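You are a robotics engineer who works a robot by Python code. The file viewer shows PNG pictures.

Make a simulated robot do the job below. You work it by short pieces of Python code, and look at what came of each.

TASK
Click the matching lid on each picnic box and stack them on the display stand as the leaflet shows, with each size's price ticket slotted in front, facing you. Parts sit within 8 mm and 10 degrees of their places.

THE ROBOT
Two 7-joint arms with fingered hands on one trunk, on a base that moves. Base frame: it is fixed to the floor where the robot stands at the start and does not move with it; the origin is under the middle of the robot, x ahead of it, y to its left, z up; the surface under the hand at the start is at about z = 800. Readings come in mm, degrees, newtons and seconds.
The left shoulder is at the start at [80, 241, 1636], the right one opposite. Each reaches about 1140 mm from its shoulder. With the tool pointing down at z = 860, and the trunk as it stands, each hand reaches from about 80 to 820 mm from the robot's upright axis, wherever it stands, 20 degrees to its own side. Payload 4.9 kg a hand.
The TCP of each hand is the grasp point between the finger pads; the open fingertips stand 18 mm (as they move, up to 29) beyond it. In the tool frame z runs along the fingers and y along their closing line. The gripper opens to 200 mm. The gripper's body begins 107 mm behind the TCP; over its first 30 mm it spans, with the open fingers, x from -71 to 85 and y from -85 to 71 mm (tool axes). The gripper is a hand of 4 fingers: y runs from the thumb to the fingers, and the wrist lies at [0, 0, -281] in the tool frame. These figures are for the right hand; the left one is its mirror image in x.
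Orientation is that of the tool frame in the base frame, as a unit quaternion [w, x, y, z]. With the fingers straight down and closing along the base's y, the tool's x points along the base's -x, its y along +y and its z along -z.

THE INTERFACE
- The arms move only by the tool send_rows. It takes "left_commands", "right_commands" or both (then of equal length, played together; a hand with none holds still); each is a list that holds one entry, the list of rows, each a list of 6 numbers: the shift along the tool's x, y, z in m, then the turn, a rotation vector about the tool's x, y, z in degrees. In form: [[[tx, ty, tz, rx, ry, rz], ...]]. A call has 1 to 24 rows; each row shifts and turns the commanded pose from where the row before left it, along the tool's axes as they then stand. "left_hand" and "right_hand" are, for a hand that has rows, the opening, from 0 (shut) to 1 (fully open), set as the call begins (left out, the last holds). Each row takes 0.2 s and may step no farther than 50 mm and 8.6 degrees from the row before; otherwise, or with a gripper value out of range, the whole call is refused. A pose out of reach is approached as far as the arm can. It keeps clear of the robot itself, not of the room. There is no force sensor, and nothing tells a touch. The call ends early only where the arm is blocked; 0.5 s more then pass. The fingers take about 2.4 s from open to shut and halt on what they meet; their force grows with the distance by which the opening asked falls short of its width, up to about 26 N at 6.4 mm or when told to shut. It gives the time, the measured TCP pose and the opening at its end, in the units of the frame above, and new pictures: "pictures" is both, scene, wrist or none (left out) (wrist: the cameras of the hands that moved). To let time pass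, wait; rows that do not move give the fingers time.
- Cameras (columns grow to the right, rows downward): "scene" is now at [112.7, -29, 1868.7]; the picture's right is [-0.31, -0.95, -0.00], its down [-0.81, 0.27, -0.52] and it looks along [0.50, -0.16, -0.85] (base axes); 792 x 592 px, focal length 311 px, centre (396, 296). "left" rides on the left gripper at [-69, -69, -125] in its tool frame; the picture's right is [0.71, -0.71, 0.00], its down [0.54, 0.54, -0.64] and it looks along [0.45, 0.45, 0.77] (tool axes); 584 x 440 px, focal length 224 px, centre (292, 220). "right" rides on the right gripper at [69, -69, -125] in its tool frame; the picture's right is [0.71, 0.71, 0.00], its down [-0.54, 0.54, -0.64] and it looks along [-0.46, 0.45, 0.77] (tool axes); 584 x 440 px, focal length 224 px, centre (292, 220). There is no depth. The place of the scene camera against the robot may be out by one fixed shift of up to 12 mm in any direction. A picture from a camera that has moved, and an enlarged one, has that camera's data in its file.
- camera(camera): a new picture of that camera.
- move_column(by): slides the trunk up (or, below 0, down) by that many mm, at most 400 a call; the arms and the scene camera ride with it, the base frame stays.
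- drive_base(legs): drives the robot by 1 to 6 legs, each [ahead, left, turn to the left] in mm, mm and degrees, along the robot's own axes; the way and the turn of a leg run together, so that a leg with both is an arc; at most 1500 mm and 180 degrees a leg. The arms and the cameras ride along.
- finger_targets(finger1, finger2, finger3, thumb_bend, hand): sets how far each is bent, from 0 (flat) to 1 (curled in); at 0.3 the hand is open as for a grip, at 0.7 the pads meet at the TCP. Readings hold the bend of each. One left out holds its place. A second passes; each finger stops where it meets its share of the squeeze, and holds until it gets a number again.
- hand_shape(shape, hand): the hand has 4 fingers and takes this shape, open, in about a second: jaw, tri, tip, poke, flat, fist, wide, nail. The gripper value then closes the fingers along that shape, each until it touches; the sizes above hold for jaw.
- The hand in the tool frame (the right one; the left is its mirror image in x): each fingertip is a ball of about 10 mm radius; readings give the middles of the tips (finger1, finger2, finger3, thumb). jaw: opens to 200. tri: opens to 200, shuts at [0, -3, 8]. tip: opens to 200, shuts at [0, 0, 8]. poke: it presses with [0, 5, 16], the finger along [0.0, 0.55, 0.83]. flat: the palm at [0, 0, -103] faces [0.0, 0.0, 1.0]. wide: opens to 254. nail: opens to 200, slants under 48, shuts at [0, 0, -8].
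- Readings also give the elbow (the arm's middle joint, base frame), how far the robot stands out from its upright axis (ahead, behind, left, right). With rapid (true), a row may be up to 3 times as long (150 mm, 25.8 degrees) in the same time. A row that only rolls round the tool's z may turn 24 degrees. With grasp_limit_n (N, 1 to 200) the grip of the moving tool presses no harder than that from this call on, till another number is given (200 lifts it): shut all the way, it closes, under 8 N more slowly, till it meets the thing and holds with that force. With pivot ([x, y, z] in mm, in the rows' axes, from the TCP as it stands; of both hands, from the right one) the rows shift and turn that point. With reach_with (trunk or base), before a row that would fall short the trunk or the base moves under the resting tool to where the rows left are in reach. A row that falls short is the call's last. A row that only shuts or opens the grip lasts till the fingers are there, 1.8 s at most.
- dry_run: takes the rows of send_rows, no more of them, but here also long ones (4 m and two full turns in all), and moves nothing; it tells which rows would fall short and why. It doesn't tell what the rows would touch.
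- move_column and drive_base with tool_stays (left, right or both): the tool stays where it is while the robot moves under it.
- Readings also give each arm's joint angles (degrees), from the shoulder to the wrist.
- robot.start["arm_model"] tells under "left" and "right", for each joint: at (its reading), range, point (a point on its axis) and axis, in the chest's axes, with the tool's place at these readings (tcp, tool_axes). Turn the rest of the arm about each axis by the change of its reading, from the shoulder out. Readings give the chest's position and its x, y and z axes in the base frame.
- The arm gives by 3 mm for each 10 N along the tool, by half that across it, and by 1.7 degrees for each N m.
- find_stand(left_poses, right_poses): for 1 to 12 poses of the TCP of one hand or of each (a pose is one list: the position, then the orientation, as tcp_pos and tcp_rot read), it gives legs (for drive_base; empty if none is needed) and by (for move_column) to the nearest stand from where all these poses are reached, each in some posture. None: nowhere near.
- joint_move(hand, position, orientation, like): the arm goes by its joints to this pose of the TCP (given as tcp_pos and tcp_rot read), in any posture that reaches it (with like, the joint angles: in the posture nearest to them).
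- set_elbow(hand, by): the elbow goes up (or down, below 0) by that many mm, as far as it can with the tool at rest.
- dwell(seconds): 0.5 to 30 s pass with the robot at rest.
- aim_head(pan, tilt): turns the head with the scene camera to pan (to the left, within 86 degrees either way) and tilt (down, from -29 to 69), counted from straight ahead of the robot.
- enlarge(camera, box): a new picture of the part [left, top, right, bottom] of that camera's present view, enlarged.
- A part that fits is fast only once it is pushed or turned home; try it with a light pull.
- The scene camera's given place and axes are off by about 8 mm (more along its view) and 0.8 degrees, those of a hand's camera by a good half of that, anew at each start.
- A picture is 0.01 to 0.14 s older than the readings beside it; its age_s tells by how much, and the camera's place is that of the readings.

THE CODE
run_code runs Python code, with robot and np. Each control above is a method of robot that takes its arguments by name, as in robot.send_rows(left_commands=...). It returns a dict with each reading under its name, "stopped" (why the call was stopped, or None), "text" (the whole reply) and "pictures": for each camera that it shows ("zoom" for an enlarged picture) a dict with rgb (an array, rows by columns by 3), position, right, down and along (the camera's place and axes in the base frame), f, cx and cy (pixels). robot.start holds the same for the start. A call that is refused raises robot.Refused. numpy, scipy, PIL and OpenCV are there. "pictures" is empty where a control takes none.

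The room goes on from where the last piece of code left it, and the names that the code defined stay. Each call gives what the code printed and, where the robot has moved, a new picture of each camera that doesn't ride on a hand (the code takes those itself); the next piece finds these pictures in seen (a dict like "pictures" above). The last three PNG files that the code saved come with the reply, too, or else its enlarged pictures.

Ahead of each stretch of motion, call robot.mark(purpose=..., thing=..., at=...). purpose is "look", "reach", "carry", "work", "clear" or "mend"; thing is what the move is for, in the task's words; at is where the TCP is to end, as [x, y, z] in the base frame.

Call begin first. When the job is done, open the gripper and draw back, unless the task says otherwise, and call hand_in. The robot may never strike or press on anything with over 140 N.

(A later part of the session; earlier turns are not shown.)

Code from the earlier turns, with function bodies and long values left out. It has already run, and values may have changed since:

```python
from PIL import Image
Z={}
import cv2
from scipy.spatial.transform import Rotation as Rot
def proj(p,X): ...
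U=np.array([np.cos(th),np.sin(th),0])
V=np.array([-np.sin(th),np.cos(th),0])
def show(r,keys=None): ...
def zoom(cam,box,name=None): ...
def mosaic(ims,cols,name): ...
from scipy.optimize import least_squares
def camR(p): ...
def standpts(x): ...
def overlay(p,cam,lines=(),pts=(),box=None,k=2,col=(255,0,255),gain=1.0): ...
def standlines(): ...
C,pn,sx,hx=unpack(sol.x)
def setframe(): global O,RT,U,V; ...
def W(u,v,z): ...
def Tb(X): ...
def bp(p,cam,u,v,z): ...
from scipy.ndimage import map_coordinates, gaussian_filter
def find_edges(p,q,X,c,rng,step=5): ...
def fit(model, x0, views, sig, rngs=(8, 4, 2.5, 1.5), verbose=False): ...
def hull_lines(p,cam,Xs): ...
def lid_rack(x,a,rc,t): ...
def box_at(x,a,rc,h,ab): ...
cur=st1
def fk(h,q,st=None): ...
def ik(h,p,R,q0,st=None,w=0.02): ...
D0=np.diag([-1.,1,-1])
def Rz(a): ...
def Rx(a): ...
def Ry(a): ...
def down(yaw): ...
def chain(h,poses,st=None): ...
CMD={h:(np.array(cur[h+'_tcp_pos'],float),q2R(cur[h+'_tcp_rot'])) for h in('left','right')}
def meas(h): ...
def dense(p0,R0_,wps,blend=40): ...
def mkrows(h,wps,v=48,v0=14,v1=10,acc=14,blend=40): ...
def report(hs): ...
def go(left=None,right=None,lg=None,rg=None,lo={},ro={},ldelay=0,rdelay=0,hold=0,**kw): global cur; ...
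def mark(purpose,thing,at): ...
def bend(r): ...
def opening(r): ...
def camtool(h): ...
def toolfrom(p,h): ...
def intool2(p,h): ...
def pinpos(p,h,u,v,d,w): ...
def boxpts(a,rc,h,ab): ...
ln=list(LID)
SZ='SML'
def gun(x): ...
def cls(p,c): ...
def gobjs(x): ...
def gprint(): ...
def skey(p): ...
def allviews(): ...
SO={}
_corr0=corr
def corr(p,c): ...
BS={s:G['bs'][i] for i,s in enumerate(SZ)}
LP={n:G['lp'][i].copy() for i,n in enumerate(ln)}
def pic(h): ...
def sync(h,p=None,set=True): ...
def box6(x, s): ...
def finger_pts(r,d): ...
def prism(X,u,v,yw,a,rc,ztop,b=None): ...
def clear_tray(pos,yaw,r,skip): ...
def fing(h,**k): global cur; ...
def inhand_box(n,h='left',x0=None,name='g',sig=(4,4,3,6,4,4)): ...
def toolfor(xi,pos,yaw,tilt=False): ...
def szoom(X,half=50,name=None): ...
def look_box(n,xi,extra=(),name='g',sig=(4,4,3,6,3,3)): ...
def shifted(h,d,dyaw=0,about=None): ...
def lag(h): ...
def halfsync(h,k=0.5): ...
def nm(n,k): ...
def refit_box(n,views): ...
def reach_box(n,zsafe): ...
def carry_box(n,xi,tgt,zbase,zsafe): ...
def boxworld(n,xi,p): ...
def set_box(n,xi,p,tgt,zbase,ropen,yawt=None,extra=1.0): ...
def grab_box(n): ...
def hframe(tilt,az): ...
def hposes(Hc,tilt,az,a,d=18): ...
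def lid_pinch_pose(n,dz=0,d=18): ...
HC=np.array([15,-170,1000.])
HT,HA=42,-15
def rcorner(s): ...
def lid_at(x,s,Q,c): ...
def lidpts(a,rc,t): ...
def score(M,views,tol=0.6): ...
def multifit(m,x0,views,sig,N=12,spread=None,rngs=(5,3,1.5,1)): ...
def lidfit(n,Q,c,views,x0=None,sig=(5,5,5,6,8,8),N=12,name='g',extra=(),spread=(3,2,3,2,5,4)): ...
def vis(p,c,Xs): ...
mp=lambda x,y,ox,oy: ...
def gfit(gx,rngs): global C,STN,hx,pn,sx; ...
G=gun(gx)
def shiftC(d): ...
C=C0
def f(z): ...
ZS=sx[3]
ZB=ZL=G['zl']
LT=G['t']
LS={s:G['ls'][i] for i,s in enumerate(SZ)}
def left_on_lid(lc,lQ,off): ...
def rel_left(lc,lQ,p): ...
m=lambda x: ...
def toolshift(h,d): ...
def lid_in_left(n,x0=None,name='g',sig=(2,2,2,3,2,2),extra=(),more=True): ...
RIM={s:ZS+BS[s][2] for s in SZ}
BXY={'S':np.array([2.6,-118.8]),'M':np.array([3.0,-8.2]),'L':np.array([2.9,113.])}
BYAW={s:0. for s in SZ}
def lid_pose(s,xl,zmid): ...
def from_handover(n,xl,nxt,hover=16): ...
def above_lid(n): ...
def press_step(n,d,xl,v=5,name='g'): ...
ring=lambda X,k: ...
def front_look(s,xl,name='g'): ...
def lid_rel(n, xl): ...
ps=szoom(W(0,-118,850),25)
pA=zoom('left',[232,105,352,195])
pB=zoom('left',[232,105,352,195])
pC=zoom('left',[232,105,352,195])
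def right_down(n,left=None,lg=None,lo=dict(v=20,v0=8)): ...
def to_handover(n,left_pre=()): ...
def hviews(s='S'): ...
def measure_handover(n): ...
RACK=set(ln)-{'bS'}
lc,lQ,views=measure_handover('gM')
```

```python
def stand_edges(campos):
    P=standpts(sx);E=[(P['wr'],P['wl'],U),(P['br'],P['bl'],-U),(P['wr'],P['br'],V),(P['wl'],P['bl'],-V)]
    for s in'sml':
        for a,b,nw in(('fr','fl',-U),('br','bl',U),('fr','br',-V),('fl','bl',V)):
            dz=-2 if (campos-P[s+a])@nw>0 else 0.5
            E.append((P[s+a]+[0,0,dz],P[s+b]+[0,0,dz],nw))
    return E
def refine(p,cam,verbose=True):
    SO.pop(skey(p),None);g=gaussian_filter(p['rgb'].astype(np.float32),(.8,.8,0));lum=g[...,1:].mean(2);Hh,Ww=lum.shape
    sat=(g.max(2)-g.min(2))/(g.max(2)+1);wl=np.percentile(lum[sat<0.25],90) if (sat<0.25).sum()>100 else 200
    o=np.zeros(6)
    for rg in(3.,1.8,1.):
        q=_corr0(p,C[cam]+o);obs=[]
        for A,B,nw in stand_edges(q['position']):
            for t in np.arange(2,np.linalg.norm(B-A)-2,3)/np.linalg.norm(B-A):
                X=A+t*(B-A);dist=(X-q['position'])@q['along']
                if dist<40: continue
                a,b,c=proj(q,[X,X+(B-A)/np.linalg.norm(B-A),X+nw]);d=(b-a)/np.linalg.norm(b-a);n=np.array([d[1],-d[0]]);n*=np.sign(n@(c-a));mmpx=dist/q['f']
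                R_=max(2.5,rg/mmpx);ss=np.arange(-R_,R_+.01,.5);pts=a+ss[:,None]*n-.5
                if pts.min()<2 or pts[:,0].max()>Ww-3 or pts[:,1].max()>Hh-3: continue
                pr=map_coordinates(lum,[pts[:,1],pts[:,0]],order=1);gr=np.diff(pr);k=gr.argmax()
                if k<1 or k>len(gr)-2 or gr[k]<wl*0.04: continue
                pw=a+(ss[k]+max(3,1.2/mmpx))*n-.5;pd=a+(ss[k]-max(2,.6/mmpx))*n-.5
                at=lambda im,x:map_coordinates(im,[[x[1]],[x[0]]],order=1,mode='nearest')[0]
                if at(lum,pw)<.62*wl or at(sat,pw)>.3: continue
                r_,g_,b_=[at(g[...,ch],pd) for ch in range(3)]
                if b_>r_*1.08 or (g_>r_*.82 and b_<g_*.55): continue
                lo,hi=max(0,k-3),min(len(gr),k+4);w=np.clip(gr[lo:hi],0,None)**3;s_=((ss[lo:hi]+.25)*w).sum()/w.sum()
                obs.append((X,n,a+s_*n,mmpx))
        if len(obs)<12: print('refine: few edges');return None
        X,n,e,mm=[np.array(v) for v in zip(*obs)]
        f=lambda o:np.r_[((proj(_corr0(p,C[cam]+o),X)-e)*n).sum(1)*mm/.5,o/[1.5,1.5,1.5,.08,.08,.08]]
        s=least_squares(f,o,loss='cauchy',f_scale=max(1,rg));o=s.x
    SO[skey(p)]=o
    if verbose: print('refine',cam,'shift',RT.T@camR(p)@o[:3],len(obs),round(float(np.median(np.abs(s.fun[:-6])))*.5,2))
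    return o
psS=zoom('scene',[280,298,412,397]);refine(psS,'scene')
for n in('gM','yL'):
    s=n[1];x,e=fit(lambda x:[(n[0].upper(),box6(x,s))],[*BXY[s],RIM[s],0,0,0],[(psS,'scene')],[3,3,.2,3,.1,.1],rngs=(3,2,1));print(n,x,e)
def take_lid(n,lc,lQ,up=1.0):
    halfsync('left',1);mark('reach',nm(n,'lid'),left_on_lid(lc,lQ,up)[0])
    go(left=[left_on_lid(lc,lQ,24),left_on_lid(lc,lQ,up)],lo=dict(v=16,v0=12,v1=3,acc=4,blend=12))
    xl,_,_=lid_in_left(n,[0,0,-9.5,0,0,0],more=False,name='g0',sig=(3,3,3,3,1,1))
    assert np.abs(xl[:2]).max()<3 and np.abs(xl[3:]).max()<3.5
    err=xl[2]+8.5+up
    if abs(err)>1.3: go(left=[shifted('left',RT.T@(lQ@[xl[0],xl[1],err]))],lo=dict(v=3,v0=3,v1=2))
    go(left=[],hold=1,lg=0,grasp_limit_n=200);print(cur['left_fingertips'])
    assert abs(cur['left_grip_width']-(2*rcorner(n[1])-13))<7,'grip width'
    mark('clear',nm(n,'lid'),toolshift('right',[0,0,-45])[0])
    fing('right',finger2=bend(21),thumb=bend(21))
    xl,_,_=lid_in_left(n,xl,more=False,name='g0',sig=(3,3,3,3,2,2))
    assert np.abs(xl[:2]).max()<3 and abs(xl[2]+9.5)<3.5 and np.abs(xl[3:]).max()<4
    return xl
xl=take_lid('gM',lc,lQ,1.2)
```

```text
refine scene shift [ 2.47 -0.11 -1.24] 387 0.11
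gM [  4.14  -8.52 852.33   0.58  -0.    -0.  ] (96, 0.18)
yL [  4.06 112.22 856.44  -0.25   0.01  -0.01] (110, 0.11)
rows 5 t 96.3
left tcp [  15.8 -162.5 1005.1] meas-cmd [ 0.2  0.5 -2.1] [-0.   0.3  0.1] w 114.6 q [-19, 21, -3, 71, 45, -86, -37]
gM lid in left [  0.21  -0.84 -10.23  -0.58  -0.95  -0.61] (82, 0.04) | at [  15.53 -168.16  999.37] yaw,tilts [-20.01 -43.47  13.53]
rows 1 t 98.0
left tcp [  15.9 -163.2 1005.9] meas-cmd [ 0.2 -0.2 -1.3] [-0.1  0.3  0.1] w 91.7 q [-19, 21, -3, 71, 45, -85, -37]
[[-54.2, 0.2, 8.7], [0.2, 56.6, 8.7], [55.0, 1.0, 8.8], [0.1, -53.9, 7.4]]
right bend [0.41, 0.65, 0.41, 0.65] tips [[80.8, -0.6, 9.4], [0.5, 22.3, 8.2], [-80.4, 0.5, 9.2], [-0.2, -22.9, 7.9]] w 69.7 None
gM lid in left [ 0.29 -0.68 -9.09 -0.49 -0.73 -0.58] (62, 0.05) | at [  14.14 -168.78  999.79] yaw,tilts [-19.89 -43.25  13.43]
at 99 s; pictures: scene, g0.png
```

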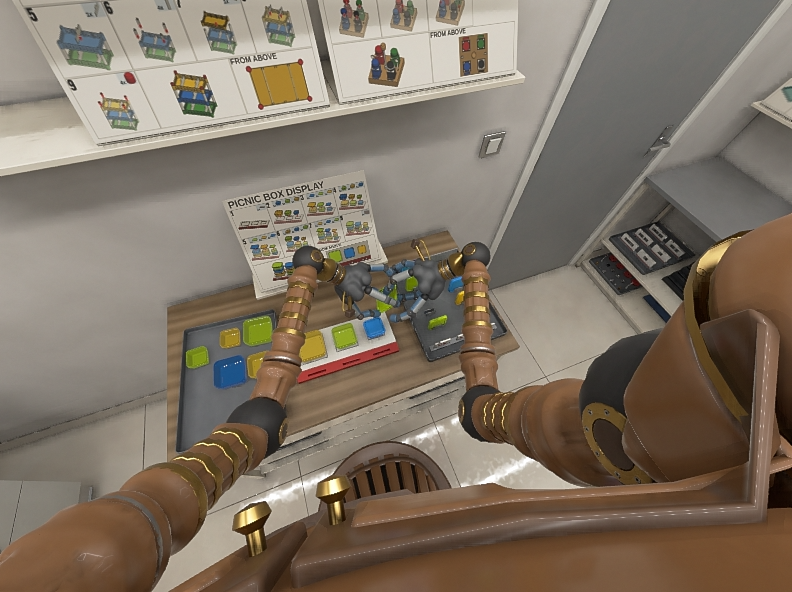

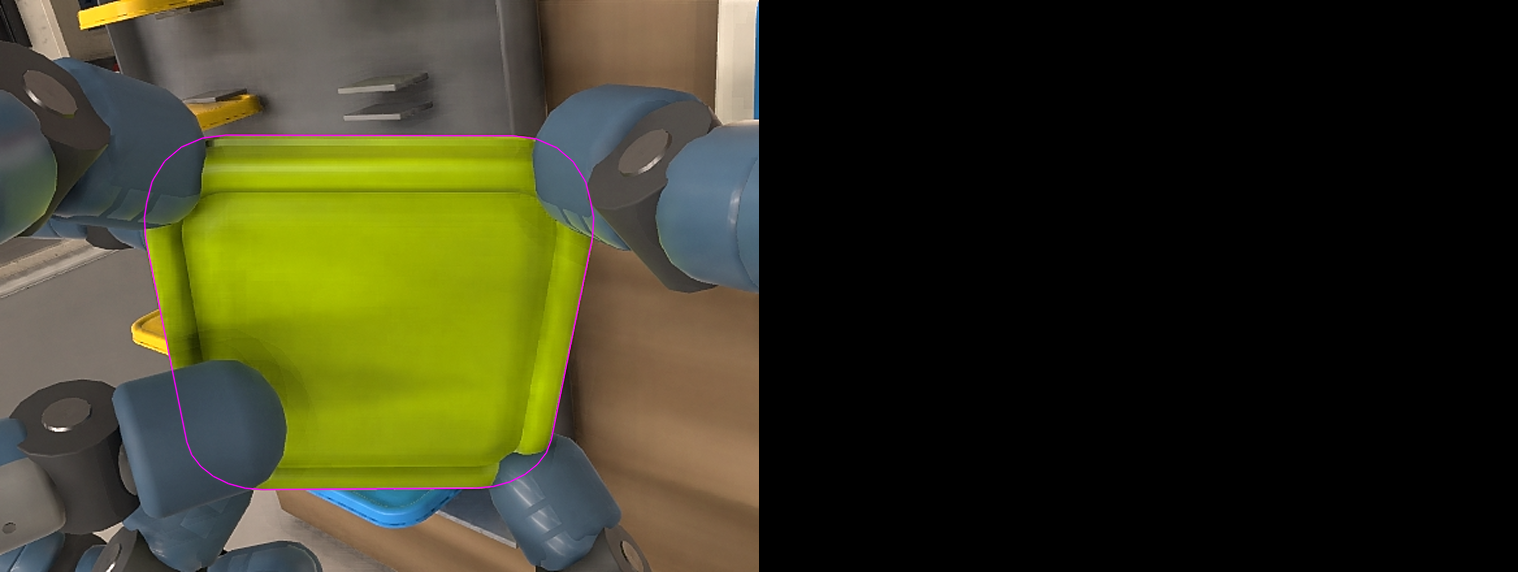

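```python
BXY['M']=np.array([3.4,-8.4]);BYAW['M']=.4;BXY['L']=np.array([3.4,112.6]);BYAW['L']=-.2
def hover_look(n,xl,name='g'):
    s=n[1];pw=zoom('left',[120,20,464,280]);refine(pw,'left')
    xl,c,Ql=lid_in_left(n,xl,more=False,name='g0',sig=(2,2,3,3,2,2))
    o=SO.get(skey(pw),np.zeros(6));t,R=toolfrom(pw,'left');Rr=R@D0@Rz(135);Xl=lid_at(xl,s,Rr,t)
    Image.fromarray(overlay(pw,'left',hull_lines(pw,'left',[Xl,box6([*BXY[s],RIM[s],BYAW[s],0,0],s)])+standlines(),k=2,gain=1.1)).save(name+'.png')
    return xl,Tb(c),Rot.from_matrix(RT.T@Ql).as_euler('zxy',degrees=True),pw
from_handover('gM',xl,above_lid('yL'),hover=16)
xl,c,ang,pw=hover_look('gM',xl)
```

```text
rows 20 t 103.6
left tcp [  1.7  -6.3 877.1] meas-cmd [-1.4  1.4 -0.3] [-0.1  0.4  0.1] w 91.7 q [-18, 16, -12, 72, 3, -88, -13]
right tcp [ 135.  -488.6  939.9] meas-cmd [0.2 0.8 0.8] [-0.1  0.2  0.1] w 69.6 q [29, 37, -16, 50, 10, -85, -19]
refine left shift [ 5.39 -1.48  4.64] 182 0.11
gM lid in left [ 2.27 -2.47 -7.68 -0.29 -0.89  1.26] (48, 0.04) | at [  3.7   -8.91 870.74] yaw,tilts [ 0.65 -1.02  1.58]
at 104 s; pictures: scene, g0.png, g.png
```

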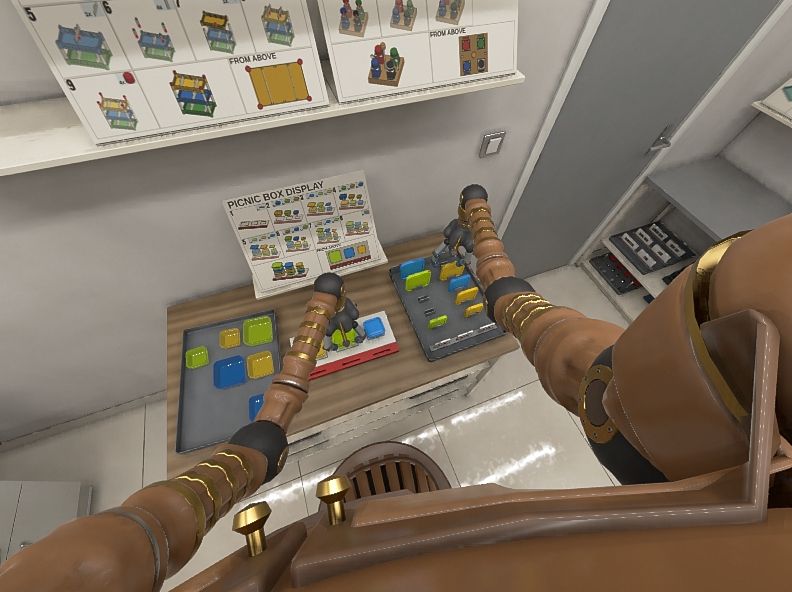

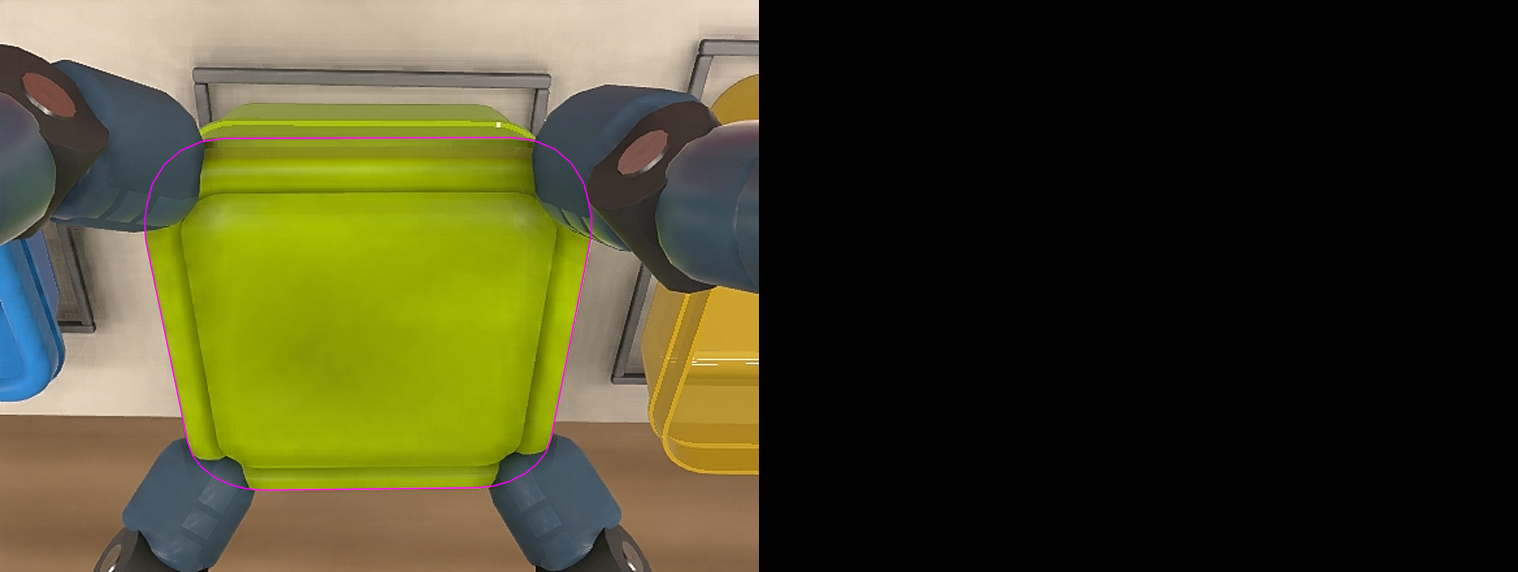

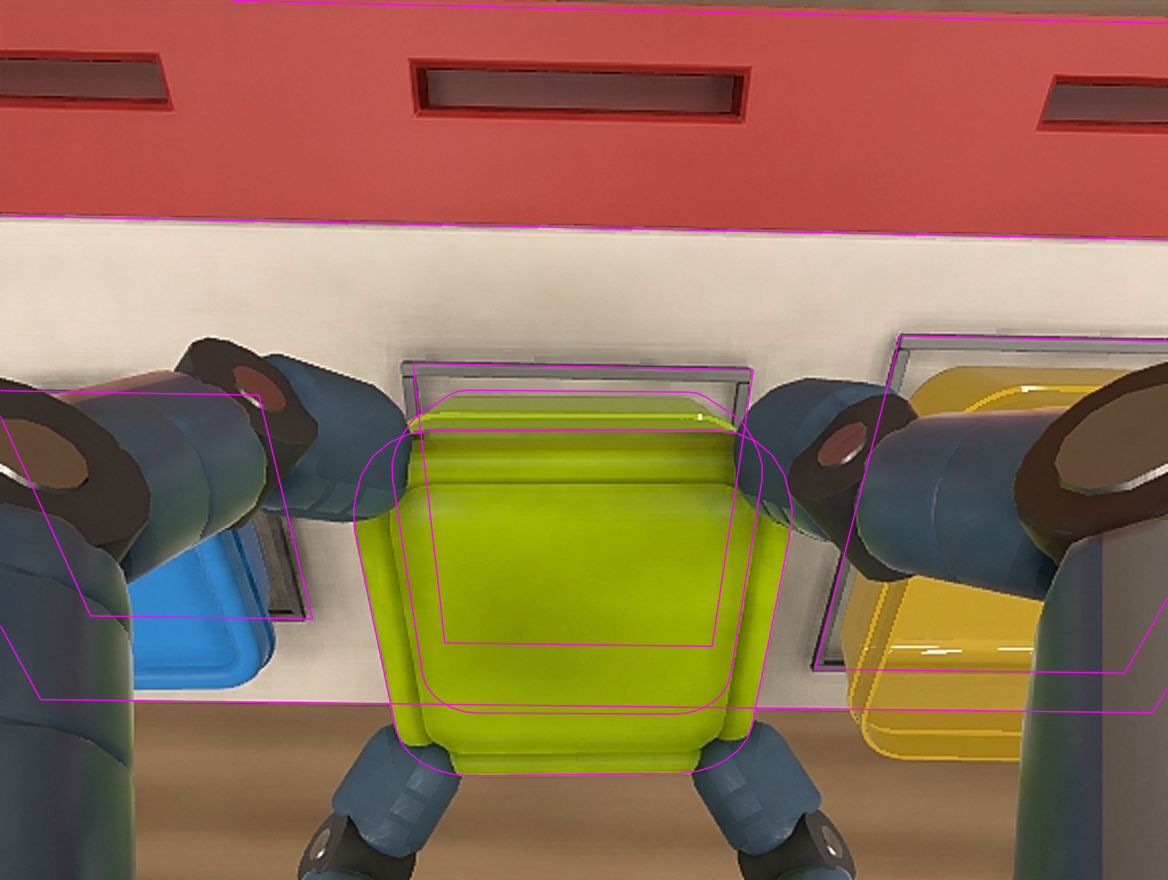

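```python
SO.pop(skey(pw),None);P_=standpts(sx)
ob=[('mfr',(402,362)),('mfl',(753,369)),('lfr',(900,335)),('sbl',(305,619)),('lbr',(812,668))]
def f(o):
    q=_corr0(pw,C['left']+o);return np.r_[np.concatenate([(proj(q,P_[k]-[0,0,1 if k[1]=='f' else 0])[0]-np.array(v)/2)*.45/.3 for k,v in ob]),o/[1.5,1.5,1.5,.08,.08,.08]]
s_=least_squares(f,np.zeros(6));print(RT.T@camR(pw)@s_.x[:3],s_.fun*.3);SO[skey(pw)]=s_.x
for nme,pts in dict(M=[(409,58),(752,67),(746,123),(414,115)],S=[(162,54),(175,110)],L=[(1052,75),(1037,130)],Min=[(427,68),(735,76),(731,115),(429,108)]).items(): print(nme,[bp(pw,'left',u_/2,v_/2,ZS).round(1)[:2].tolist() for u_,v_ in pts])
for nme,pts in dict(S=[(559,333),(660,302),(664,311),(563,345)],M=[(377,392),(483,358),(485,369),(379,403)],L=[(168,457),(279,423),(281,435),(170,470)]).items(): print(nme,[bp(Z['st2'],'scene',u_,v_,ZS).round(1)[:2].tolist() for u_,v_ in pts])
for nme,pts in dict(S=[(412,290),(420,302),(306,408),(297,396)]).items(): print(nme,[bp(Z['L1a'],'left',u_,v_,ZS).round(1)[:2].tolist() for u_,v_ in pts])
print('red line',[bp(pw,'left',u_/2,v_/2,ZS).round(1) for u_,v_ in((10,216),(1160,240))],Tb(P_['wr']),Tb(P_['wl']),'back',[bp(pw,'left',u_/2,v_/2,ZS).round(1) for u_,v_ in((200,701),(830,708))],Tb(P_['br']))
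```

```text
[ 1.05 -0.34 -1.05] [ 0.45 -0.   -0.54 -0.09  0.14 -0.11 -0.07  0.03 -0.    0.24 -0.07  0.03  0.3  -0.08  0.    0.01]
M [[-91.6, -39.5], [-91.4, 24.5], [-82.9, 24.7], [-83.0, -39.6]]
S [[-91.3, -85.2], [-83.0, -85.5]]
L [[-91.2, 81.3], [-82.8, 81.8]]
Min [[-90.2, -36.3], [-90.0, 21.5], [-84.1, 21.6], [-84.2, -36.6]]
S [[-84.0, -86.1], [-84.9, -148.8], [-91.0, -149.2], [-91.9, -86.1]]
M [[-84.5, 24.2], [-84.4, -39.4], [-91.3, -38.7], [-91.2, 24.8]]
L [[-83.3, 145.4], [-84.2, 81.7], [-91.5, 82.2], [-91.1, 145.7]]
S [[-84.7, -150.0], [-91.5, -149.7], [-91.2, -85.0], [-83.5, -85.5]]
red line [array([ -64.7, -125.2,  818.2]), array([-64.5, 115.4, 818.2])] [ -65.49 -178.97  818.21] [-64.81 179.98 818.21] back [array([  68.8, -126.4,  818.2]), array([ 68.9,  75.2, 818.2])] [  68.4  -179.23  818.21]
at 104 s; pictures: none, as the robot has not moved
```

```python
SLOT={s:np.array([-87.3+0.0015*v_,v_]) for s,v_ in zip(SZ,(-117.5,-7.45,113.6))}
def refine(p,cam,verbose=True,dbg=None):
    SO.pop(skey(p),None);g=gaussian_filter(p['rgb'].astype(np.float32),(.8,.8,0));lum=g[...,1:].mean(2);Hh,Ww=lum.shape
    sat=(g.max(2)-g.min(2))/(g.max(2)+1);wl=np.percentile(lum[sat<0.25],90) if (sat<0.25).sum()>100 else 200
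    o=np.zeros(6);at=lambda im,x:map_coordinates(im,[[x[1]],[x[0]]],order=1,mode='nearest')[0]
    for rg in(3.,1.8,1.2):
        q=_corr0(p,C[cam]+o);obs=[]
        for ei,(A,B,nw) in enumerate(stand_edges(q['position'])):
            stp=6 if ei<2 else 2
            for t in np.arange(1,np.linalg.norm(B-A)-.9,stp)/np.linalg.norm(B-A):
                X=A+t*(B-A);dist=(X-q['position'])@q['along']
                if dist<40: continue
                a,b,c=proj(q,[X,X+(B-A)/np.linalg.norm(B-A),X+nw]);d=(b-a)/np.linalg.norm(b-a);n=np.array([d[1],-d[0]]);n*=np.sign(n@(c-a));mmpx=dist/q['f']
                R_=max(2.5,rg/mmpx);ss=np.arange(-R_,R_+.01,.5);pts=a+ss[:,None]*n-.5
                if pts.min()<2 or pts[:,0].max()>Ww-3 or pts[:,1].max()>Hh-3: continue
                pr=map_coordinates(lum,[pts[:,1],pts[:,0]],order=1);gr=np.diff(pr)
                pk=[k for k in range(1,len(gr)-1) if gr[k]>=gr[k-1] and gr[k]>gr[k+1] and gr[k]>max(wl*.025,.5*gr.max())]
                if not pk: continue
                k=pk[-1]
                pw_=a+(ss[k]+max(3,1.2/mmpx))*n-.5;pd=a+(ss[k]-max(2,.8/mmpx))*n-.5
                if at(lum,pw_)<.5*wl or at(sat,pw_)>.3: continue
                r_,g_,b_=[at(g[...,ch],pd) for ch in range(3)]
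                if b_>r_*1.08 or (g_>r_*.82 and b_<g_*.55): continue
                lo,hi=max(0,k-3),min(len(gr),k+4);w=np.clip(gr[lo:hi],0,None)**3;s_=((ss[lo:hi]+.25)*w).sum()/w.sum()
                obs.append((X,n,a+s_*n,mmpx))
        if len(obs)<12: print('refine: few edges');return None
        X,n,e,mm=[np.array(v) for v in zip(*obs)]
        def f(o):
            r_=((proj(_corr0(p,C[cam]+o),X)-e)*n).sum(1)*mm
            return np.r_[np.sign(r_)*np.sqrt(np.log1p((r_/(rg/3))**2))*(rg/3)/1.2,o/[1.1,1.1,1.1,.06,.06,.06]]
        s=least_squares(f,o);o=s.x
    SO[skey(p)]=o
    if verbose: print('refine',cam,'shift',RT.T@camR(p)@o[:3],len(obs),round(float(np.median(np.abs(s.fun[:-6])))*1.2,2))
    if dbg:
        im=overlay(p,cam,standlines(),k=2)
        for e_ in e: cv2.circle(im,tuple(int(v) for v in e_*2),2,(0,255,255),-1)
        Image.fromarray(im).save(dbg+'.png')
    return o
refine(pw,'left',dbg='g');refine(psS,'scene')
def tool_ref(p,h):
    q=corr(p,np.zeros(6));return toolfrom(q,h)
t,R=tool_ref(pw,'left');Rr=R@D0@Rz(135);xl=np.array([0.29,-0.68,-9.09,-0.49,-0.73,-0.58])
print('lid at',Tb(t+Rr@xl[:3]),Rot.from_matrix(RT.T@Rr@Rx(xl[4])@Ry(xl[5])@Rz(xl[3])).as_euler('zxy',degrees=True))
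print(fit(lambda x:[('G',box6(x,'M'))],[*BXY['M'],RIM['M'],.4,0,0],[(pw,'left')],[3,3,.2,3,.1,.1],rngs=(2,1.5,1)))
for n in('gM','yL'):
    s=n[1];x,e=fit(lambda x:[(n[0].upper(),box6(x,s))],[*BXY[s],RIM[s],0,0,0],[(psS,'scene')],[3,3,.2,3,.1,.1],rngs=(3,2,1));print(n,x,e)
```

```text
refine left shift [ 0.92 -0.32 -0.86] 170 0.26
refine scene shift [ 1.05 -0.25 -1.2 ] 423 0.21
lid at [  2.59  -7.51 868.47] [ 0.45 -0.83 -0.25]
(array([  4.3 ,  -8.55, 852.31,   0.61,  -0.  ,  -0.  ]), (28, 0.07))
gM [  4.39  -8.49 852.34   0.62  -0.    -0.  ] (96, 0.19)
yL [  4.18 112.33 856.45  -0.19   0.01  -0.01] (110, 0.14)
at 104 s; pictures: g.png
```

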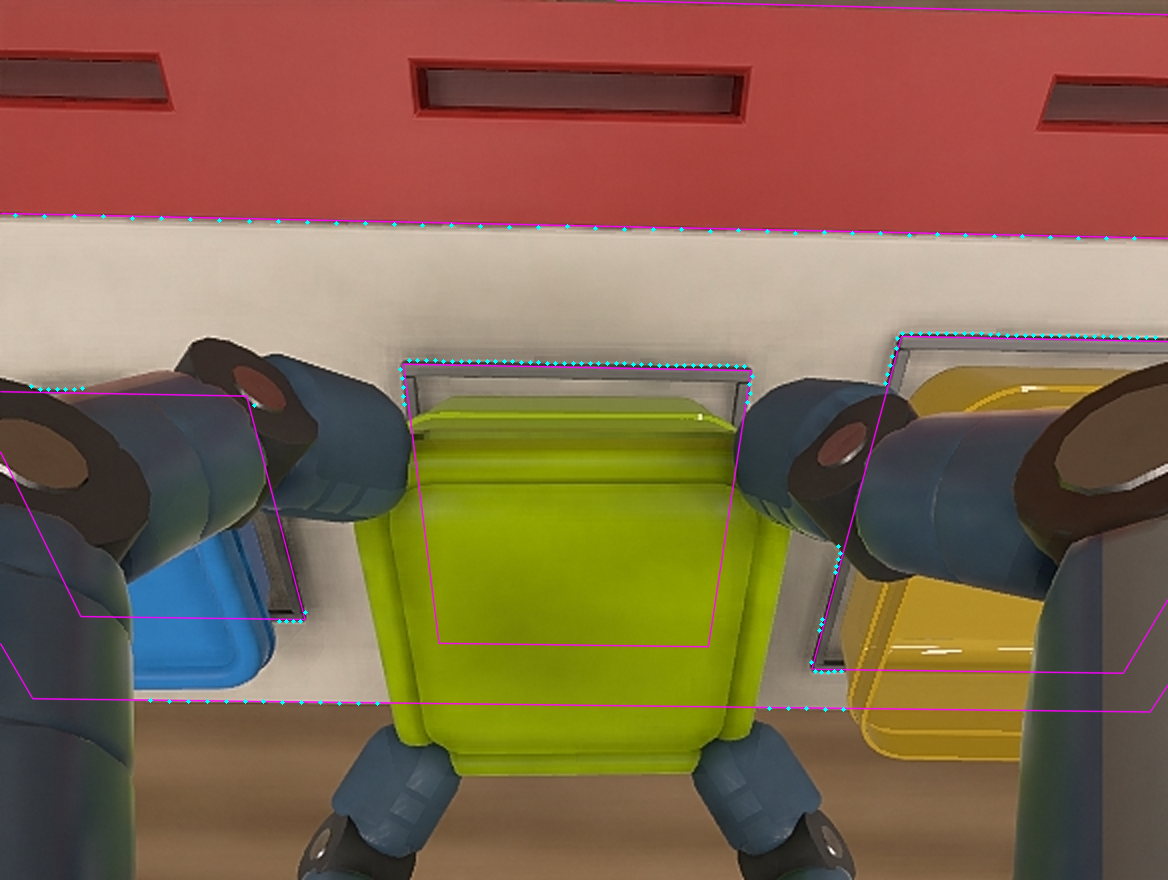

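```python
BS_old={k:v.copy() for k,v in BS.items()};BS_new={s:G['bs'][i].copy() for i,s in enumerate(SZ)}
pw2=zoom('left',[380,90,584,280]);pw3=zoom('left',[232,105,352,195])
for B_ in(BS_old,BS_new):
    BS=B_
    for n,vw in(('gM',[(pw3,'left'),(psS,'scene')]),('yL',[(pw2,'left'),(pw,'left'),(psS,'scene')])):
        s=n[1];m=lambda x:[(n[0].upper(),box6(x,s))];x,e=fit(m,[*BXY[s],ZS+BS[s][2],0,0,0],vw,[3,3,3,3,.1,.1],rngs=(3,2,1));print(n,x,e,'bottom',round(x[2]-BS[s][2]-ZS,2),round(score(m(x),vw),1))
```

```text
gM [  4.13  -8.5  852.99   0.63  -0.    -0.01] (123, 0.15) bottom 0.68 139.5
yL [  2.94 112.19 858.11  -0.2    0.01  -1.47] (209, 0.1) bottom 1.7 273.3
gM [  3.79  -8.5  853.83   0.63  -0.    -0.01] (126, 0.1) bottom -0.33 143.6
yL [  2.92 111.99 859.43  -0.22   0.02   0.  ] (221, 0.1) bottom 0.93 286.5
at 104 s; pictures: 269_zoom.png, 270_zoom.png
```

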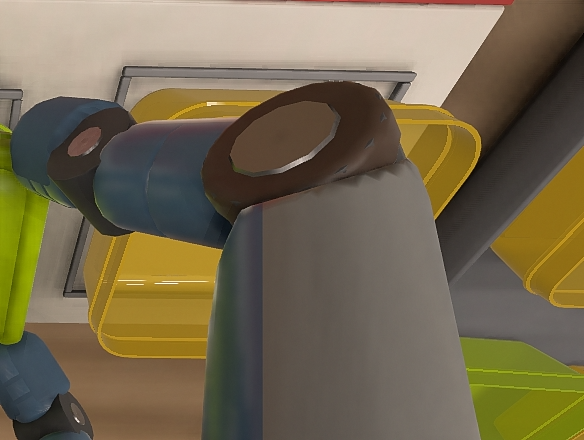

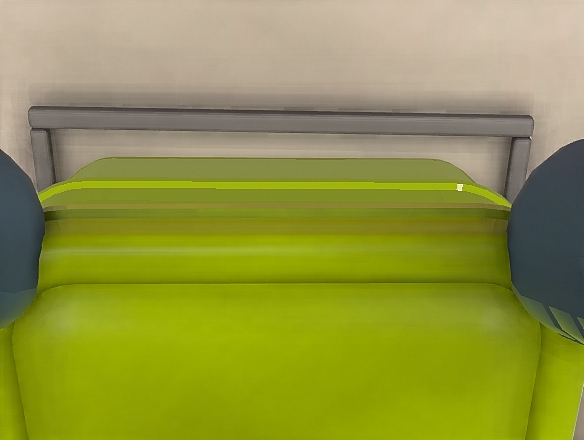

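```python
BS=BS_new;ZB=G['zb'];RIM={s:ZS+BS[s][2] for s in SZ};BXY['M']=np.array([3.6,-8.5]);BYAW['M']=.6;BXY['L']=np.array([3.1,112.1]);BYAW['L']=-.2
def lid_in_left(n,x0=None,name='g',sig=(2,2,2,3,2,2),extra=(),more=False):
    s=n[1];hw={'S':95,'M':110,'L':130}[s];p=zoom('left',[292-hw,190-hw*.75,292+hw,190+hw*.75]);t,R=tool_ref(p,'left');Rr=R@D0@Rz(135)
    views=[(p,'left')]
    m=lambda x:[(n[0].upper(),lid_at(x,s,Rr,t))]+([('b',lid_at(x,s,Rr,t))] if n[0]=='b' else [])
    x,e=fit(m,[0,0,-9,0,0,0] if x0 is None else x0,views,sig,rngs=(2.5,1.8,1.3,1));X=lid_at(x,s,Rr,t)
    c=t+Rr@x[:3];Ql=Rr@Rx(x[4])@Ry(x[5])@Rz(x[3])
    print(n,'lid in left',x,e,'| at',Tb(c),'yaw,tilts',Rot.from_matrix(RT.T@Ql).as_euler('zxy',degrees=True))
    if name: Image.fromarray(overlay(p,'left',hull_lines(p,'left',[X]+list(extra)),k=1.3,gain=1.1)).save(name+'.png')
    return x,c,Ql
def lid_now(xl):
    pw=zoom('left',[120,20,464,280]);refine(pw,'left');t,R=tool_ref(pw,'left');Rr=R@D0@Rz(135)
    return t+Rr@xl[:3],Rr@Rx(xl[4])@Ry(xl[5])@Rz(xl[3]),pw
def lid_move(s,c,Ql,z):
    dR=RT@Rz(BYAW[s])@Ql.T;p,R=CMD['left'];tgt=W(*BXY[s],z)
    return tgt+dR@(p-c),dR@R
c,Ql,pw=lid_now(xl);CMD['left']=tool_ref(pw,'left')
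mark('carry','medium green lid',lid_move('M',c,Ql,RIM['M']+1.8)[0])
go(left=[lid_move('M',c,Ql,RIM['M']+7)],lo=dict(v=4,v0=4,v1=2,acc=2),grasp_limit_n=6,lg=0);print(cur['left_fingertips'])
c,Ql,pw=lid_now(xl);print('lid',Tb(c),Rot.from_matrix(RT.T@Ql).as_euler('zxy',degrees=True));CMD['left']=tool_ref(pw,'left')
fz=lambda:zoom('left',[222,100,362,205]);pA=fz()
go(left=[lid_move('M',c,Ql,RIM['M']+5.5),lid_move('M',c,Ql,RIM['M']+0.3)],lo=dict(v=2.5,v0=2.5,v1=2,acc=2,blend=.7));print(cur['left_fingertips'])
c,Ql,pw=lid_now(xl);print('lid',Tb(c),'lag',RT.T@(tool_ref(pw,'left')[0]-CMD['left'][0]));pB=fz()
xl2,_,_=lid_in_left('gM',xl,name=None,sig=(1,1,2,2,1,1))
mosaic([overlay(p_,'left',[],k=1.5,gain=1.2) for p_ in(pA,pB)],2,'g')
```

```text
refine left shift [ 0.92 -0.33 -0.86] 173 0.26
rows 3 t 104.7
left tcp [  3.2  -7.1 869.2] meas-cmd [-0.2  0.8 -1.1] [-0.1 -0.3 -0.1] w 93.2 q [-18, 16, -12, 70, 3, -87, -13]
[[-55.8, 0.2, 7.1], [0.2, 56.6, 8.7], [56.0, 0.2, 8.0], [-0.4, -55.4, 9.0]]
refine left shift [ 0.81 -0.37 -0.37] 161 0.23
lid [  4.49  -9.02 860.36] [ 0.48 -0.22 -0.24]
rows 4 t 105.7
left tcp [  3.4  -7.3 864.9] meas-cmd [-0.   0.7  1.3] [0.1 0.4 0.4] w 93.2 q [-18, 17, -12, 69, 3, -87, -12]
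[[-55.8, 0.2, 7.1], [0.2, 56.6, 8.7], [56.0, 0.2, 8.0], [-0.4, -55.4, 9.0]]
refine left shift [ 0.59 -0.11  0.64] 162 0.18
lid [  3.61  -7.81 855.23] lag [0.07 0.67 0.77]
gM lid in left [-1.36 -0.38 -9.15 -0.84 -0.88 -3.02] (68, 0.15) | at [  1.94  -7.55 855.2 ] yaw,tilts [ 0.67  0.01 -2.  ]
at 106 s; pictures: scene, g.png
```

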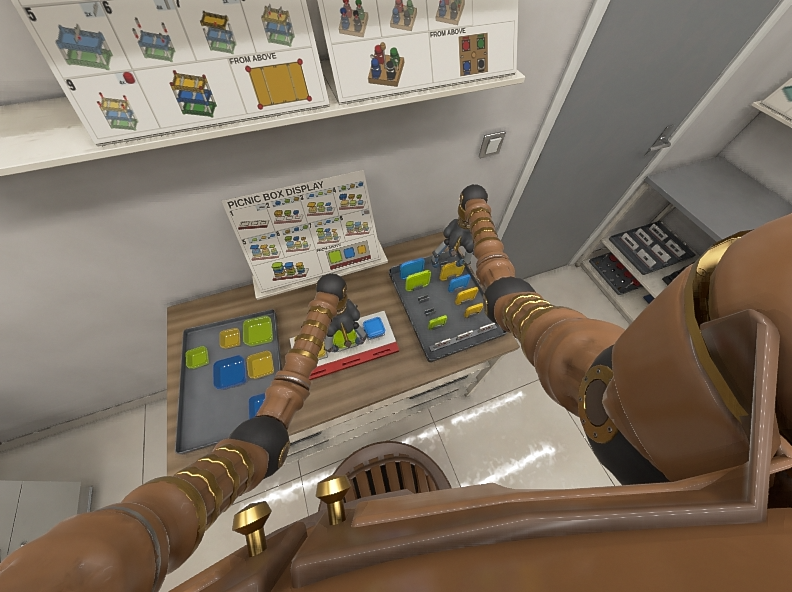

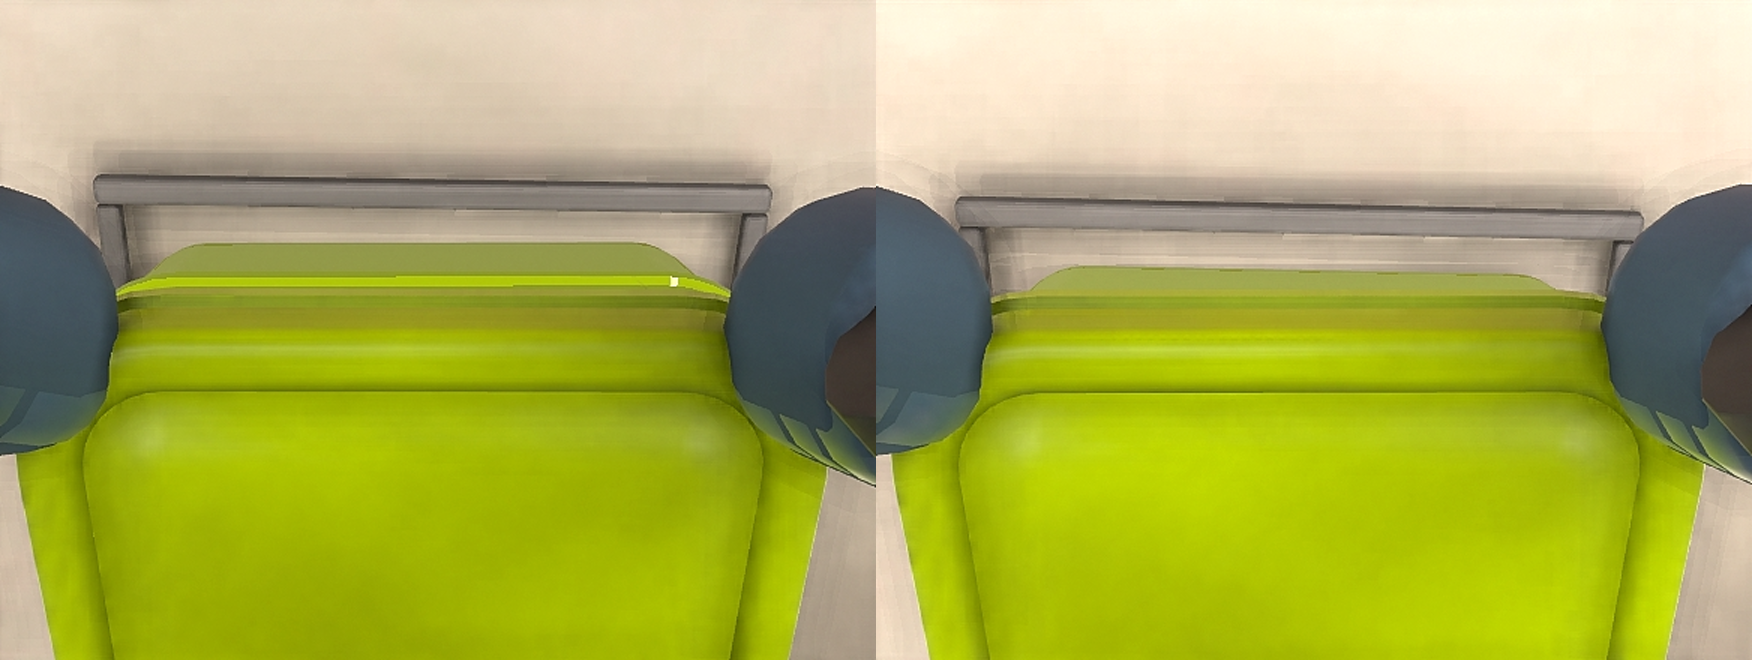

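```python
def state(xl):
    c,Ql,pw=lid_now(xl);print('lid(if no slip)',Tb(c),'lag',RT.T@(tool_ref(pw,'left')[0]-CMD['left'][0]),cur['left_grip_width']);return fz()
mark('work','medium green lid',shifted('left',[0,0,-10])[0])
go(left=[shifted('left',[0,0,-2.5])],lo=dict(v=2.5,v0=2.5,v1=2.5));pC=state(xl)
go(left=[shifted('left',[-1.5,0,-8])],lo=dict(v=3,v0=2,v1=2,acc=1),lg=0,grasp_limit_n=200);pD=state(xl)
mosaic([overlay(p_,'left',[],k=1.5,gain=1.2) for p_ in(pB,pC,pD)],2,'g')
```

```text
rows 1 t 106.1
left tcp [  3.   -7.3 862.8] meas-cmd [-0.4  0.7  1.7] [0.3 0.2 0.3] w 93.3 q [-18, 17, -12, 69, 3, -86, -12]
refine left shift [ 1.05  0.45 -0.06] 169 0.22
lid(if no slip) [  3.95  -8.12 854.37] lag [0.38 0.35 2.41] 93.3
rows 4 t 107.1
left tcp [  2.6  -8.4 861.5] meas-cmd [ 0.7 -0.4  8.4] [0.1 0.1 0.5] w 93.4 q [-18, 17, -12, 68, 3, -86, -12]
refine left shift [ 0.14 -0.16  0.06] 161 0.2
lid(if no slip) [  4.47  -8.62 852.38] lag [ 2.37 -0.12  8.42] 93.4
at 107 s; pictures: scene, g.png
```

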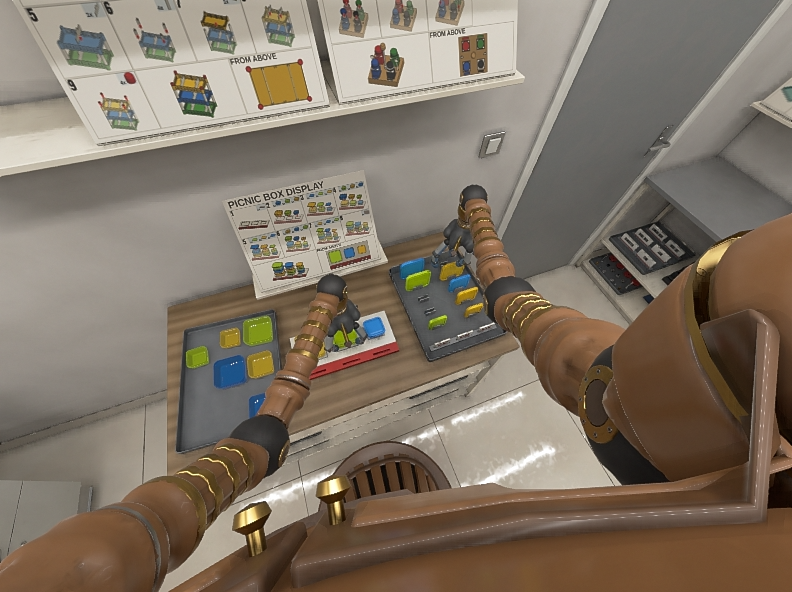

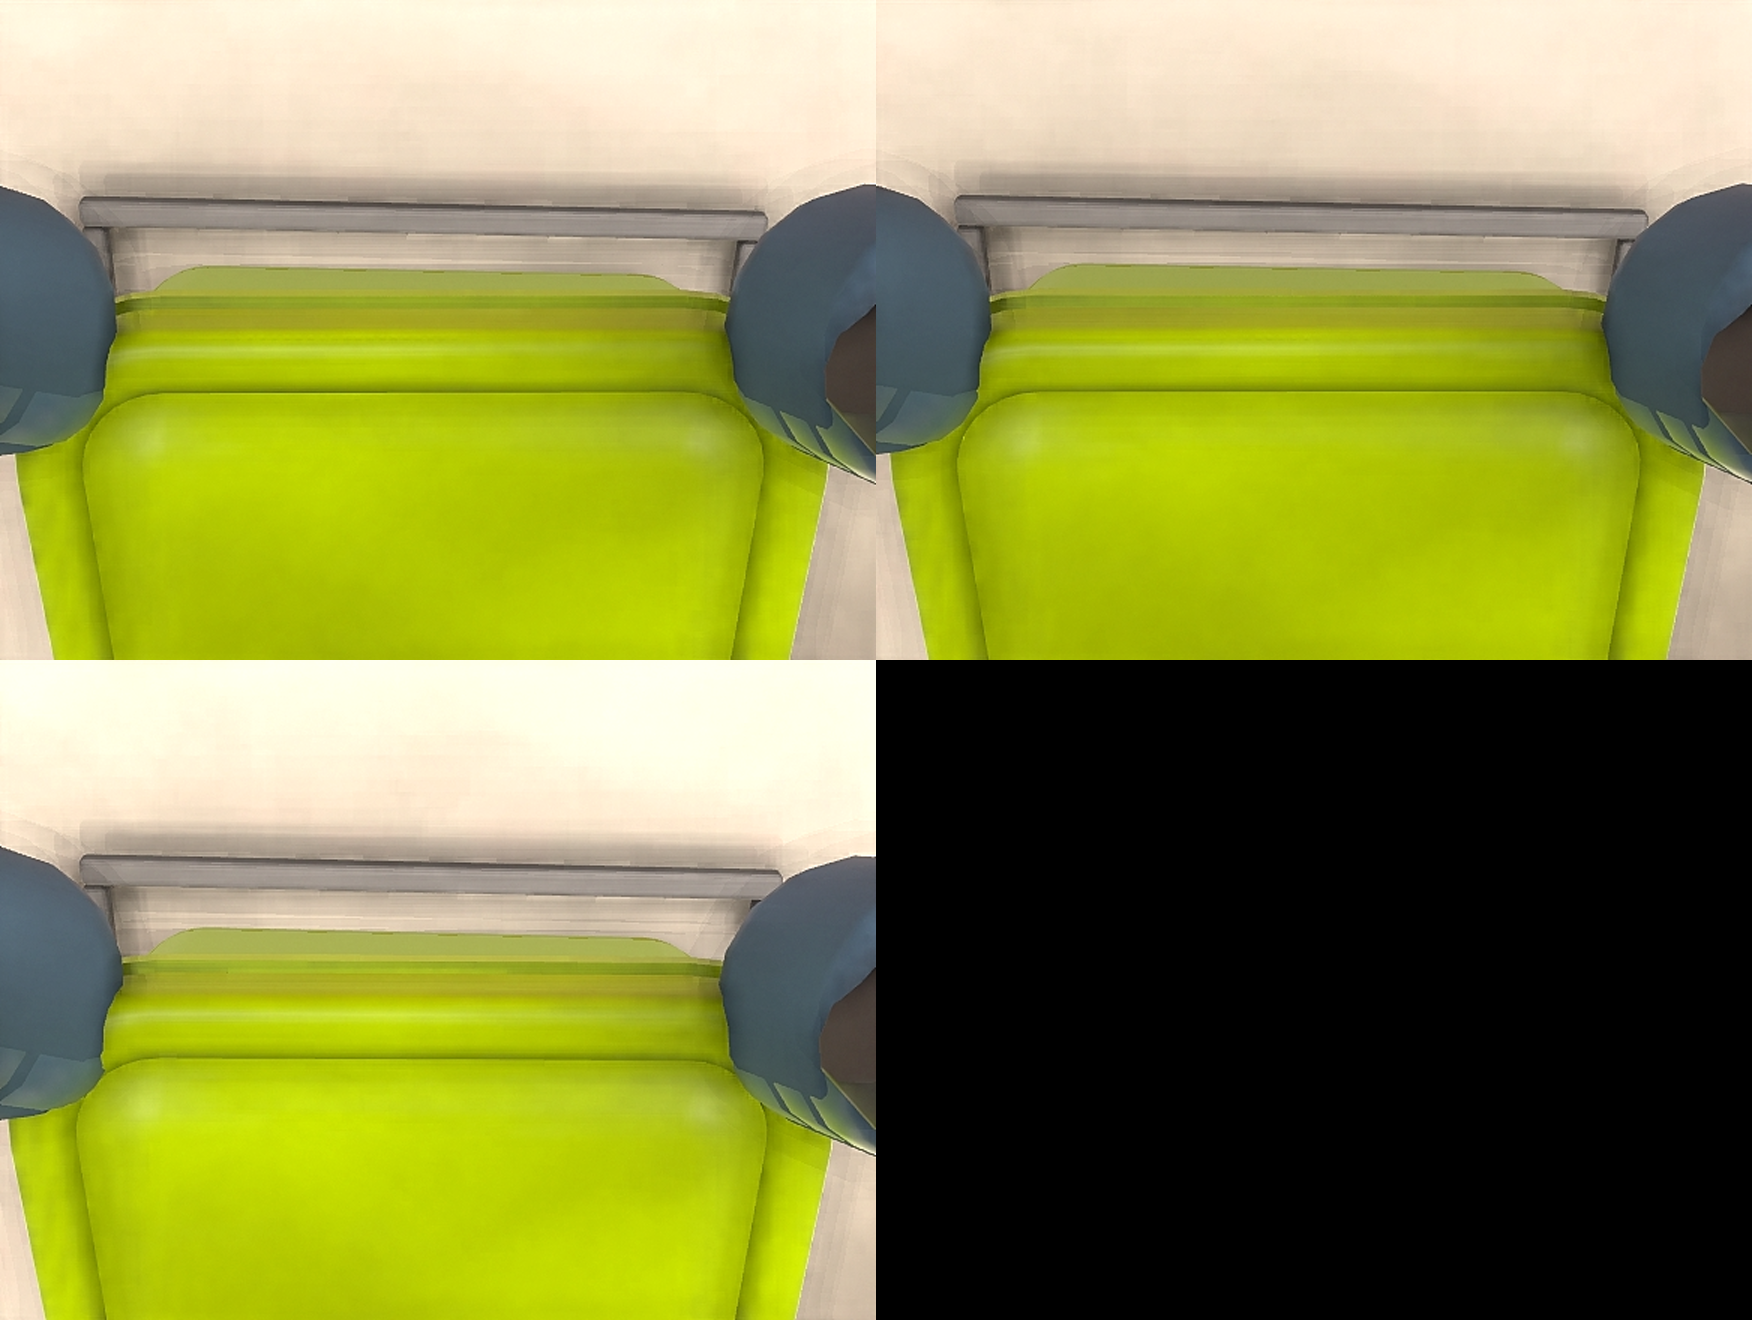

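```python
go(left=[shifted('left',[1.2,0,8])],lo=dict(v=4,v0=4,v1=3),lg=0,grasp_limit_n=2);print(cur['left_fingertips'],cur['left_grip_width'])
pA=fz()
go(left=[shifted('left',[0,0,8])],lo=dict(v=3,v0=2,v1=2,acc=1));print(cur['left_fingertips'],cur['left_grip_width']);pB=state(xl)
mosaic([overlay(p_,'left',[],k=1.5,gain=1.2) for p_ in(pA,pB)],2,'g')
```

```text
rows 3 t 108.0
left tcp [  3.3  -8.1 862.1] meas-cmd [ 0.2 -0.2  1. ] [0.1 0.3 0.5] w 95.2 q [-18, 17, -12, 69, 3, -86, -12]
[[-57.3, -0.7, 8.0], [0.3, 56.1, 8.1], [55.5, -0.6, 7.9], [-0.2, -57.4, 8.0]] 95.2
rows 4 t 109.4
left tcp [  2.4  -8.1 868.6] meas-cmd [-0.7 -0.2 -0.5] [0.2 0.3 0.5] w 95.2 q [-18, 17, -12, 70, 3, -87, -12]
[[-57.3, -0.7, 8.0], [0.3, 56.1, 8.1], [57.2, 0.3, 8.0], [-0.2, -57.4, 8.0]] 95.2
refine left shift [-1.23  0.07 -1.22] 160 0.21
lid(if no slip) [  4.1   -8.41 860.26] lag [0.84 0.06 0.3 ] 95.2
at 109 s; pictures: scene, g.png
```

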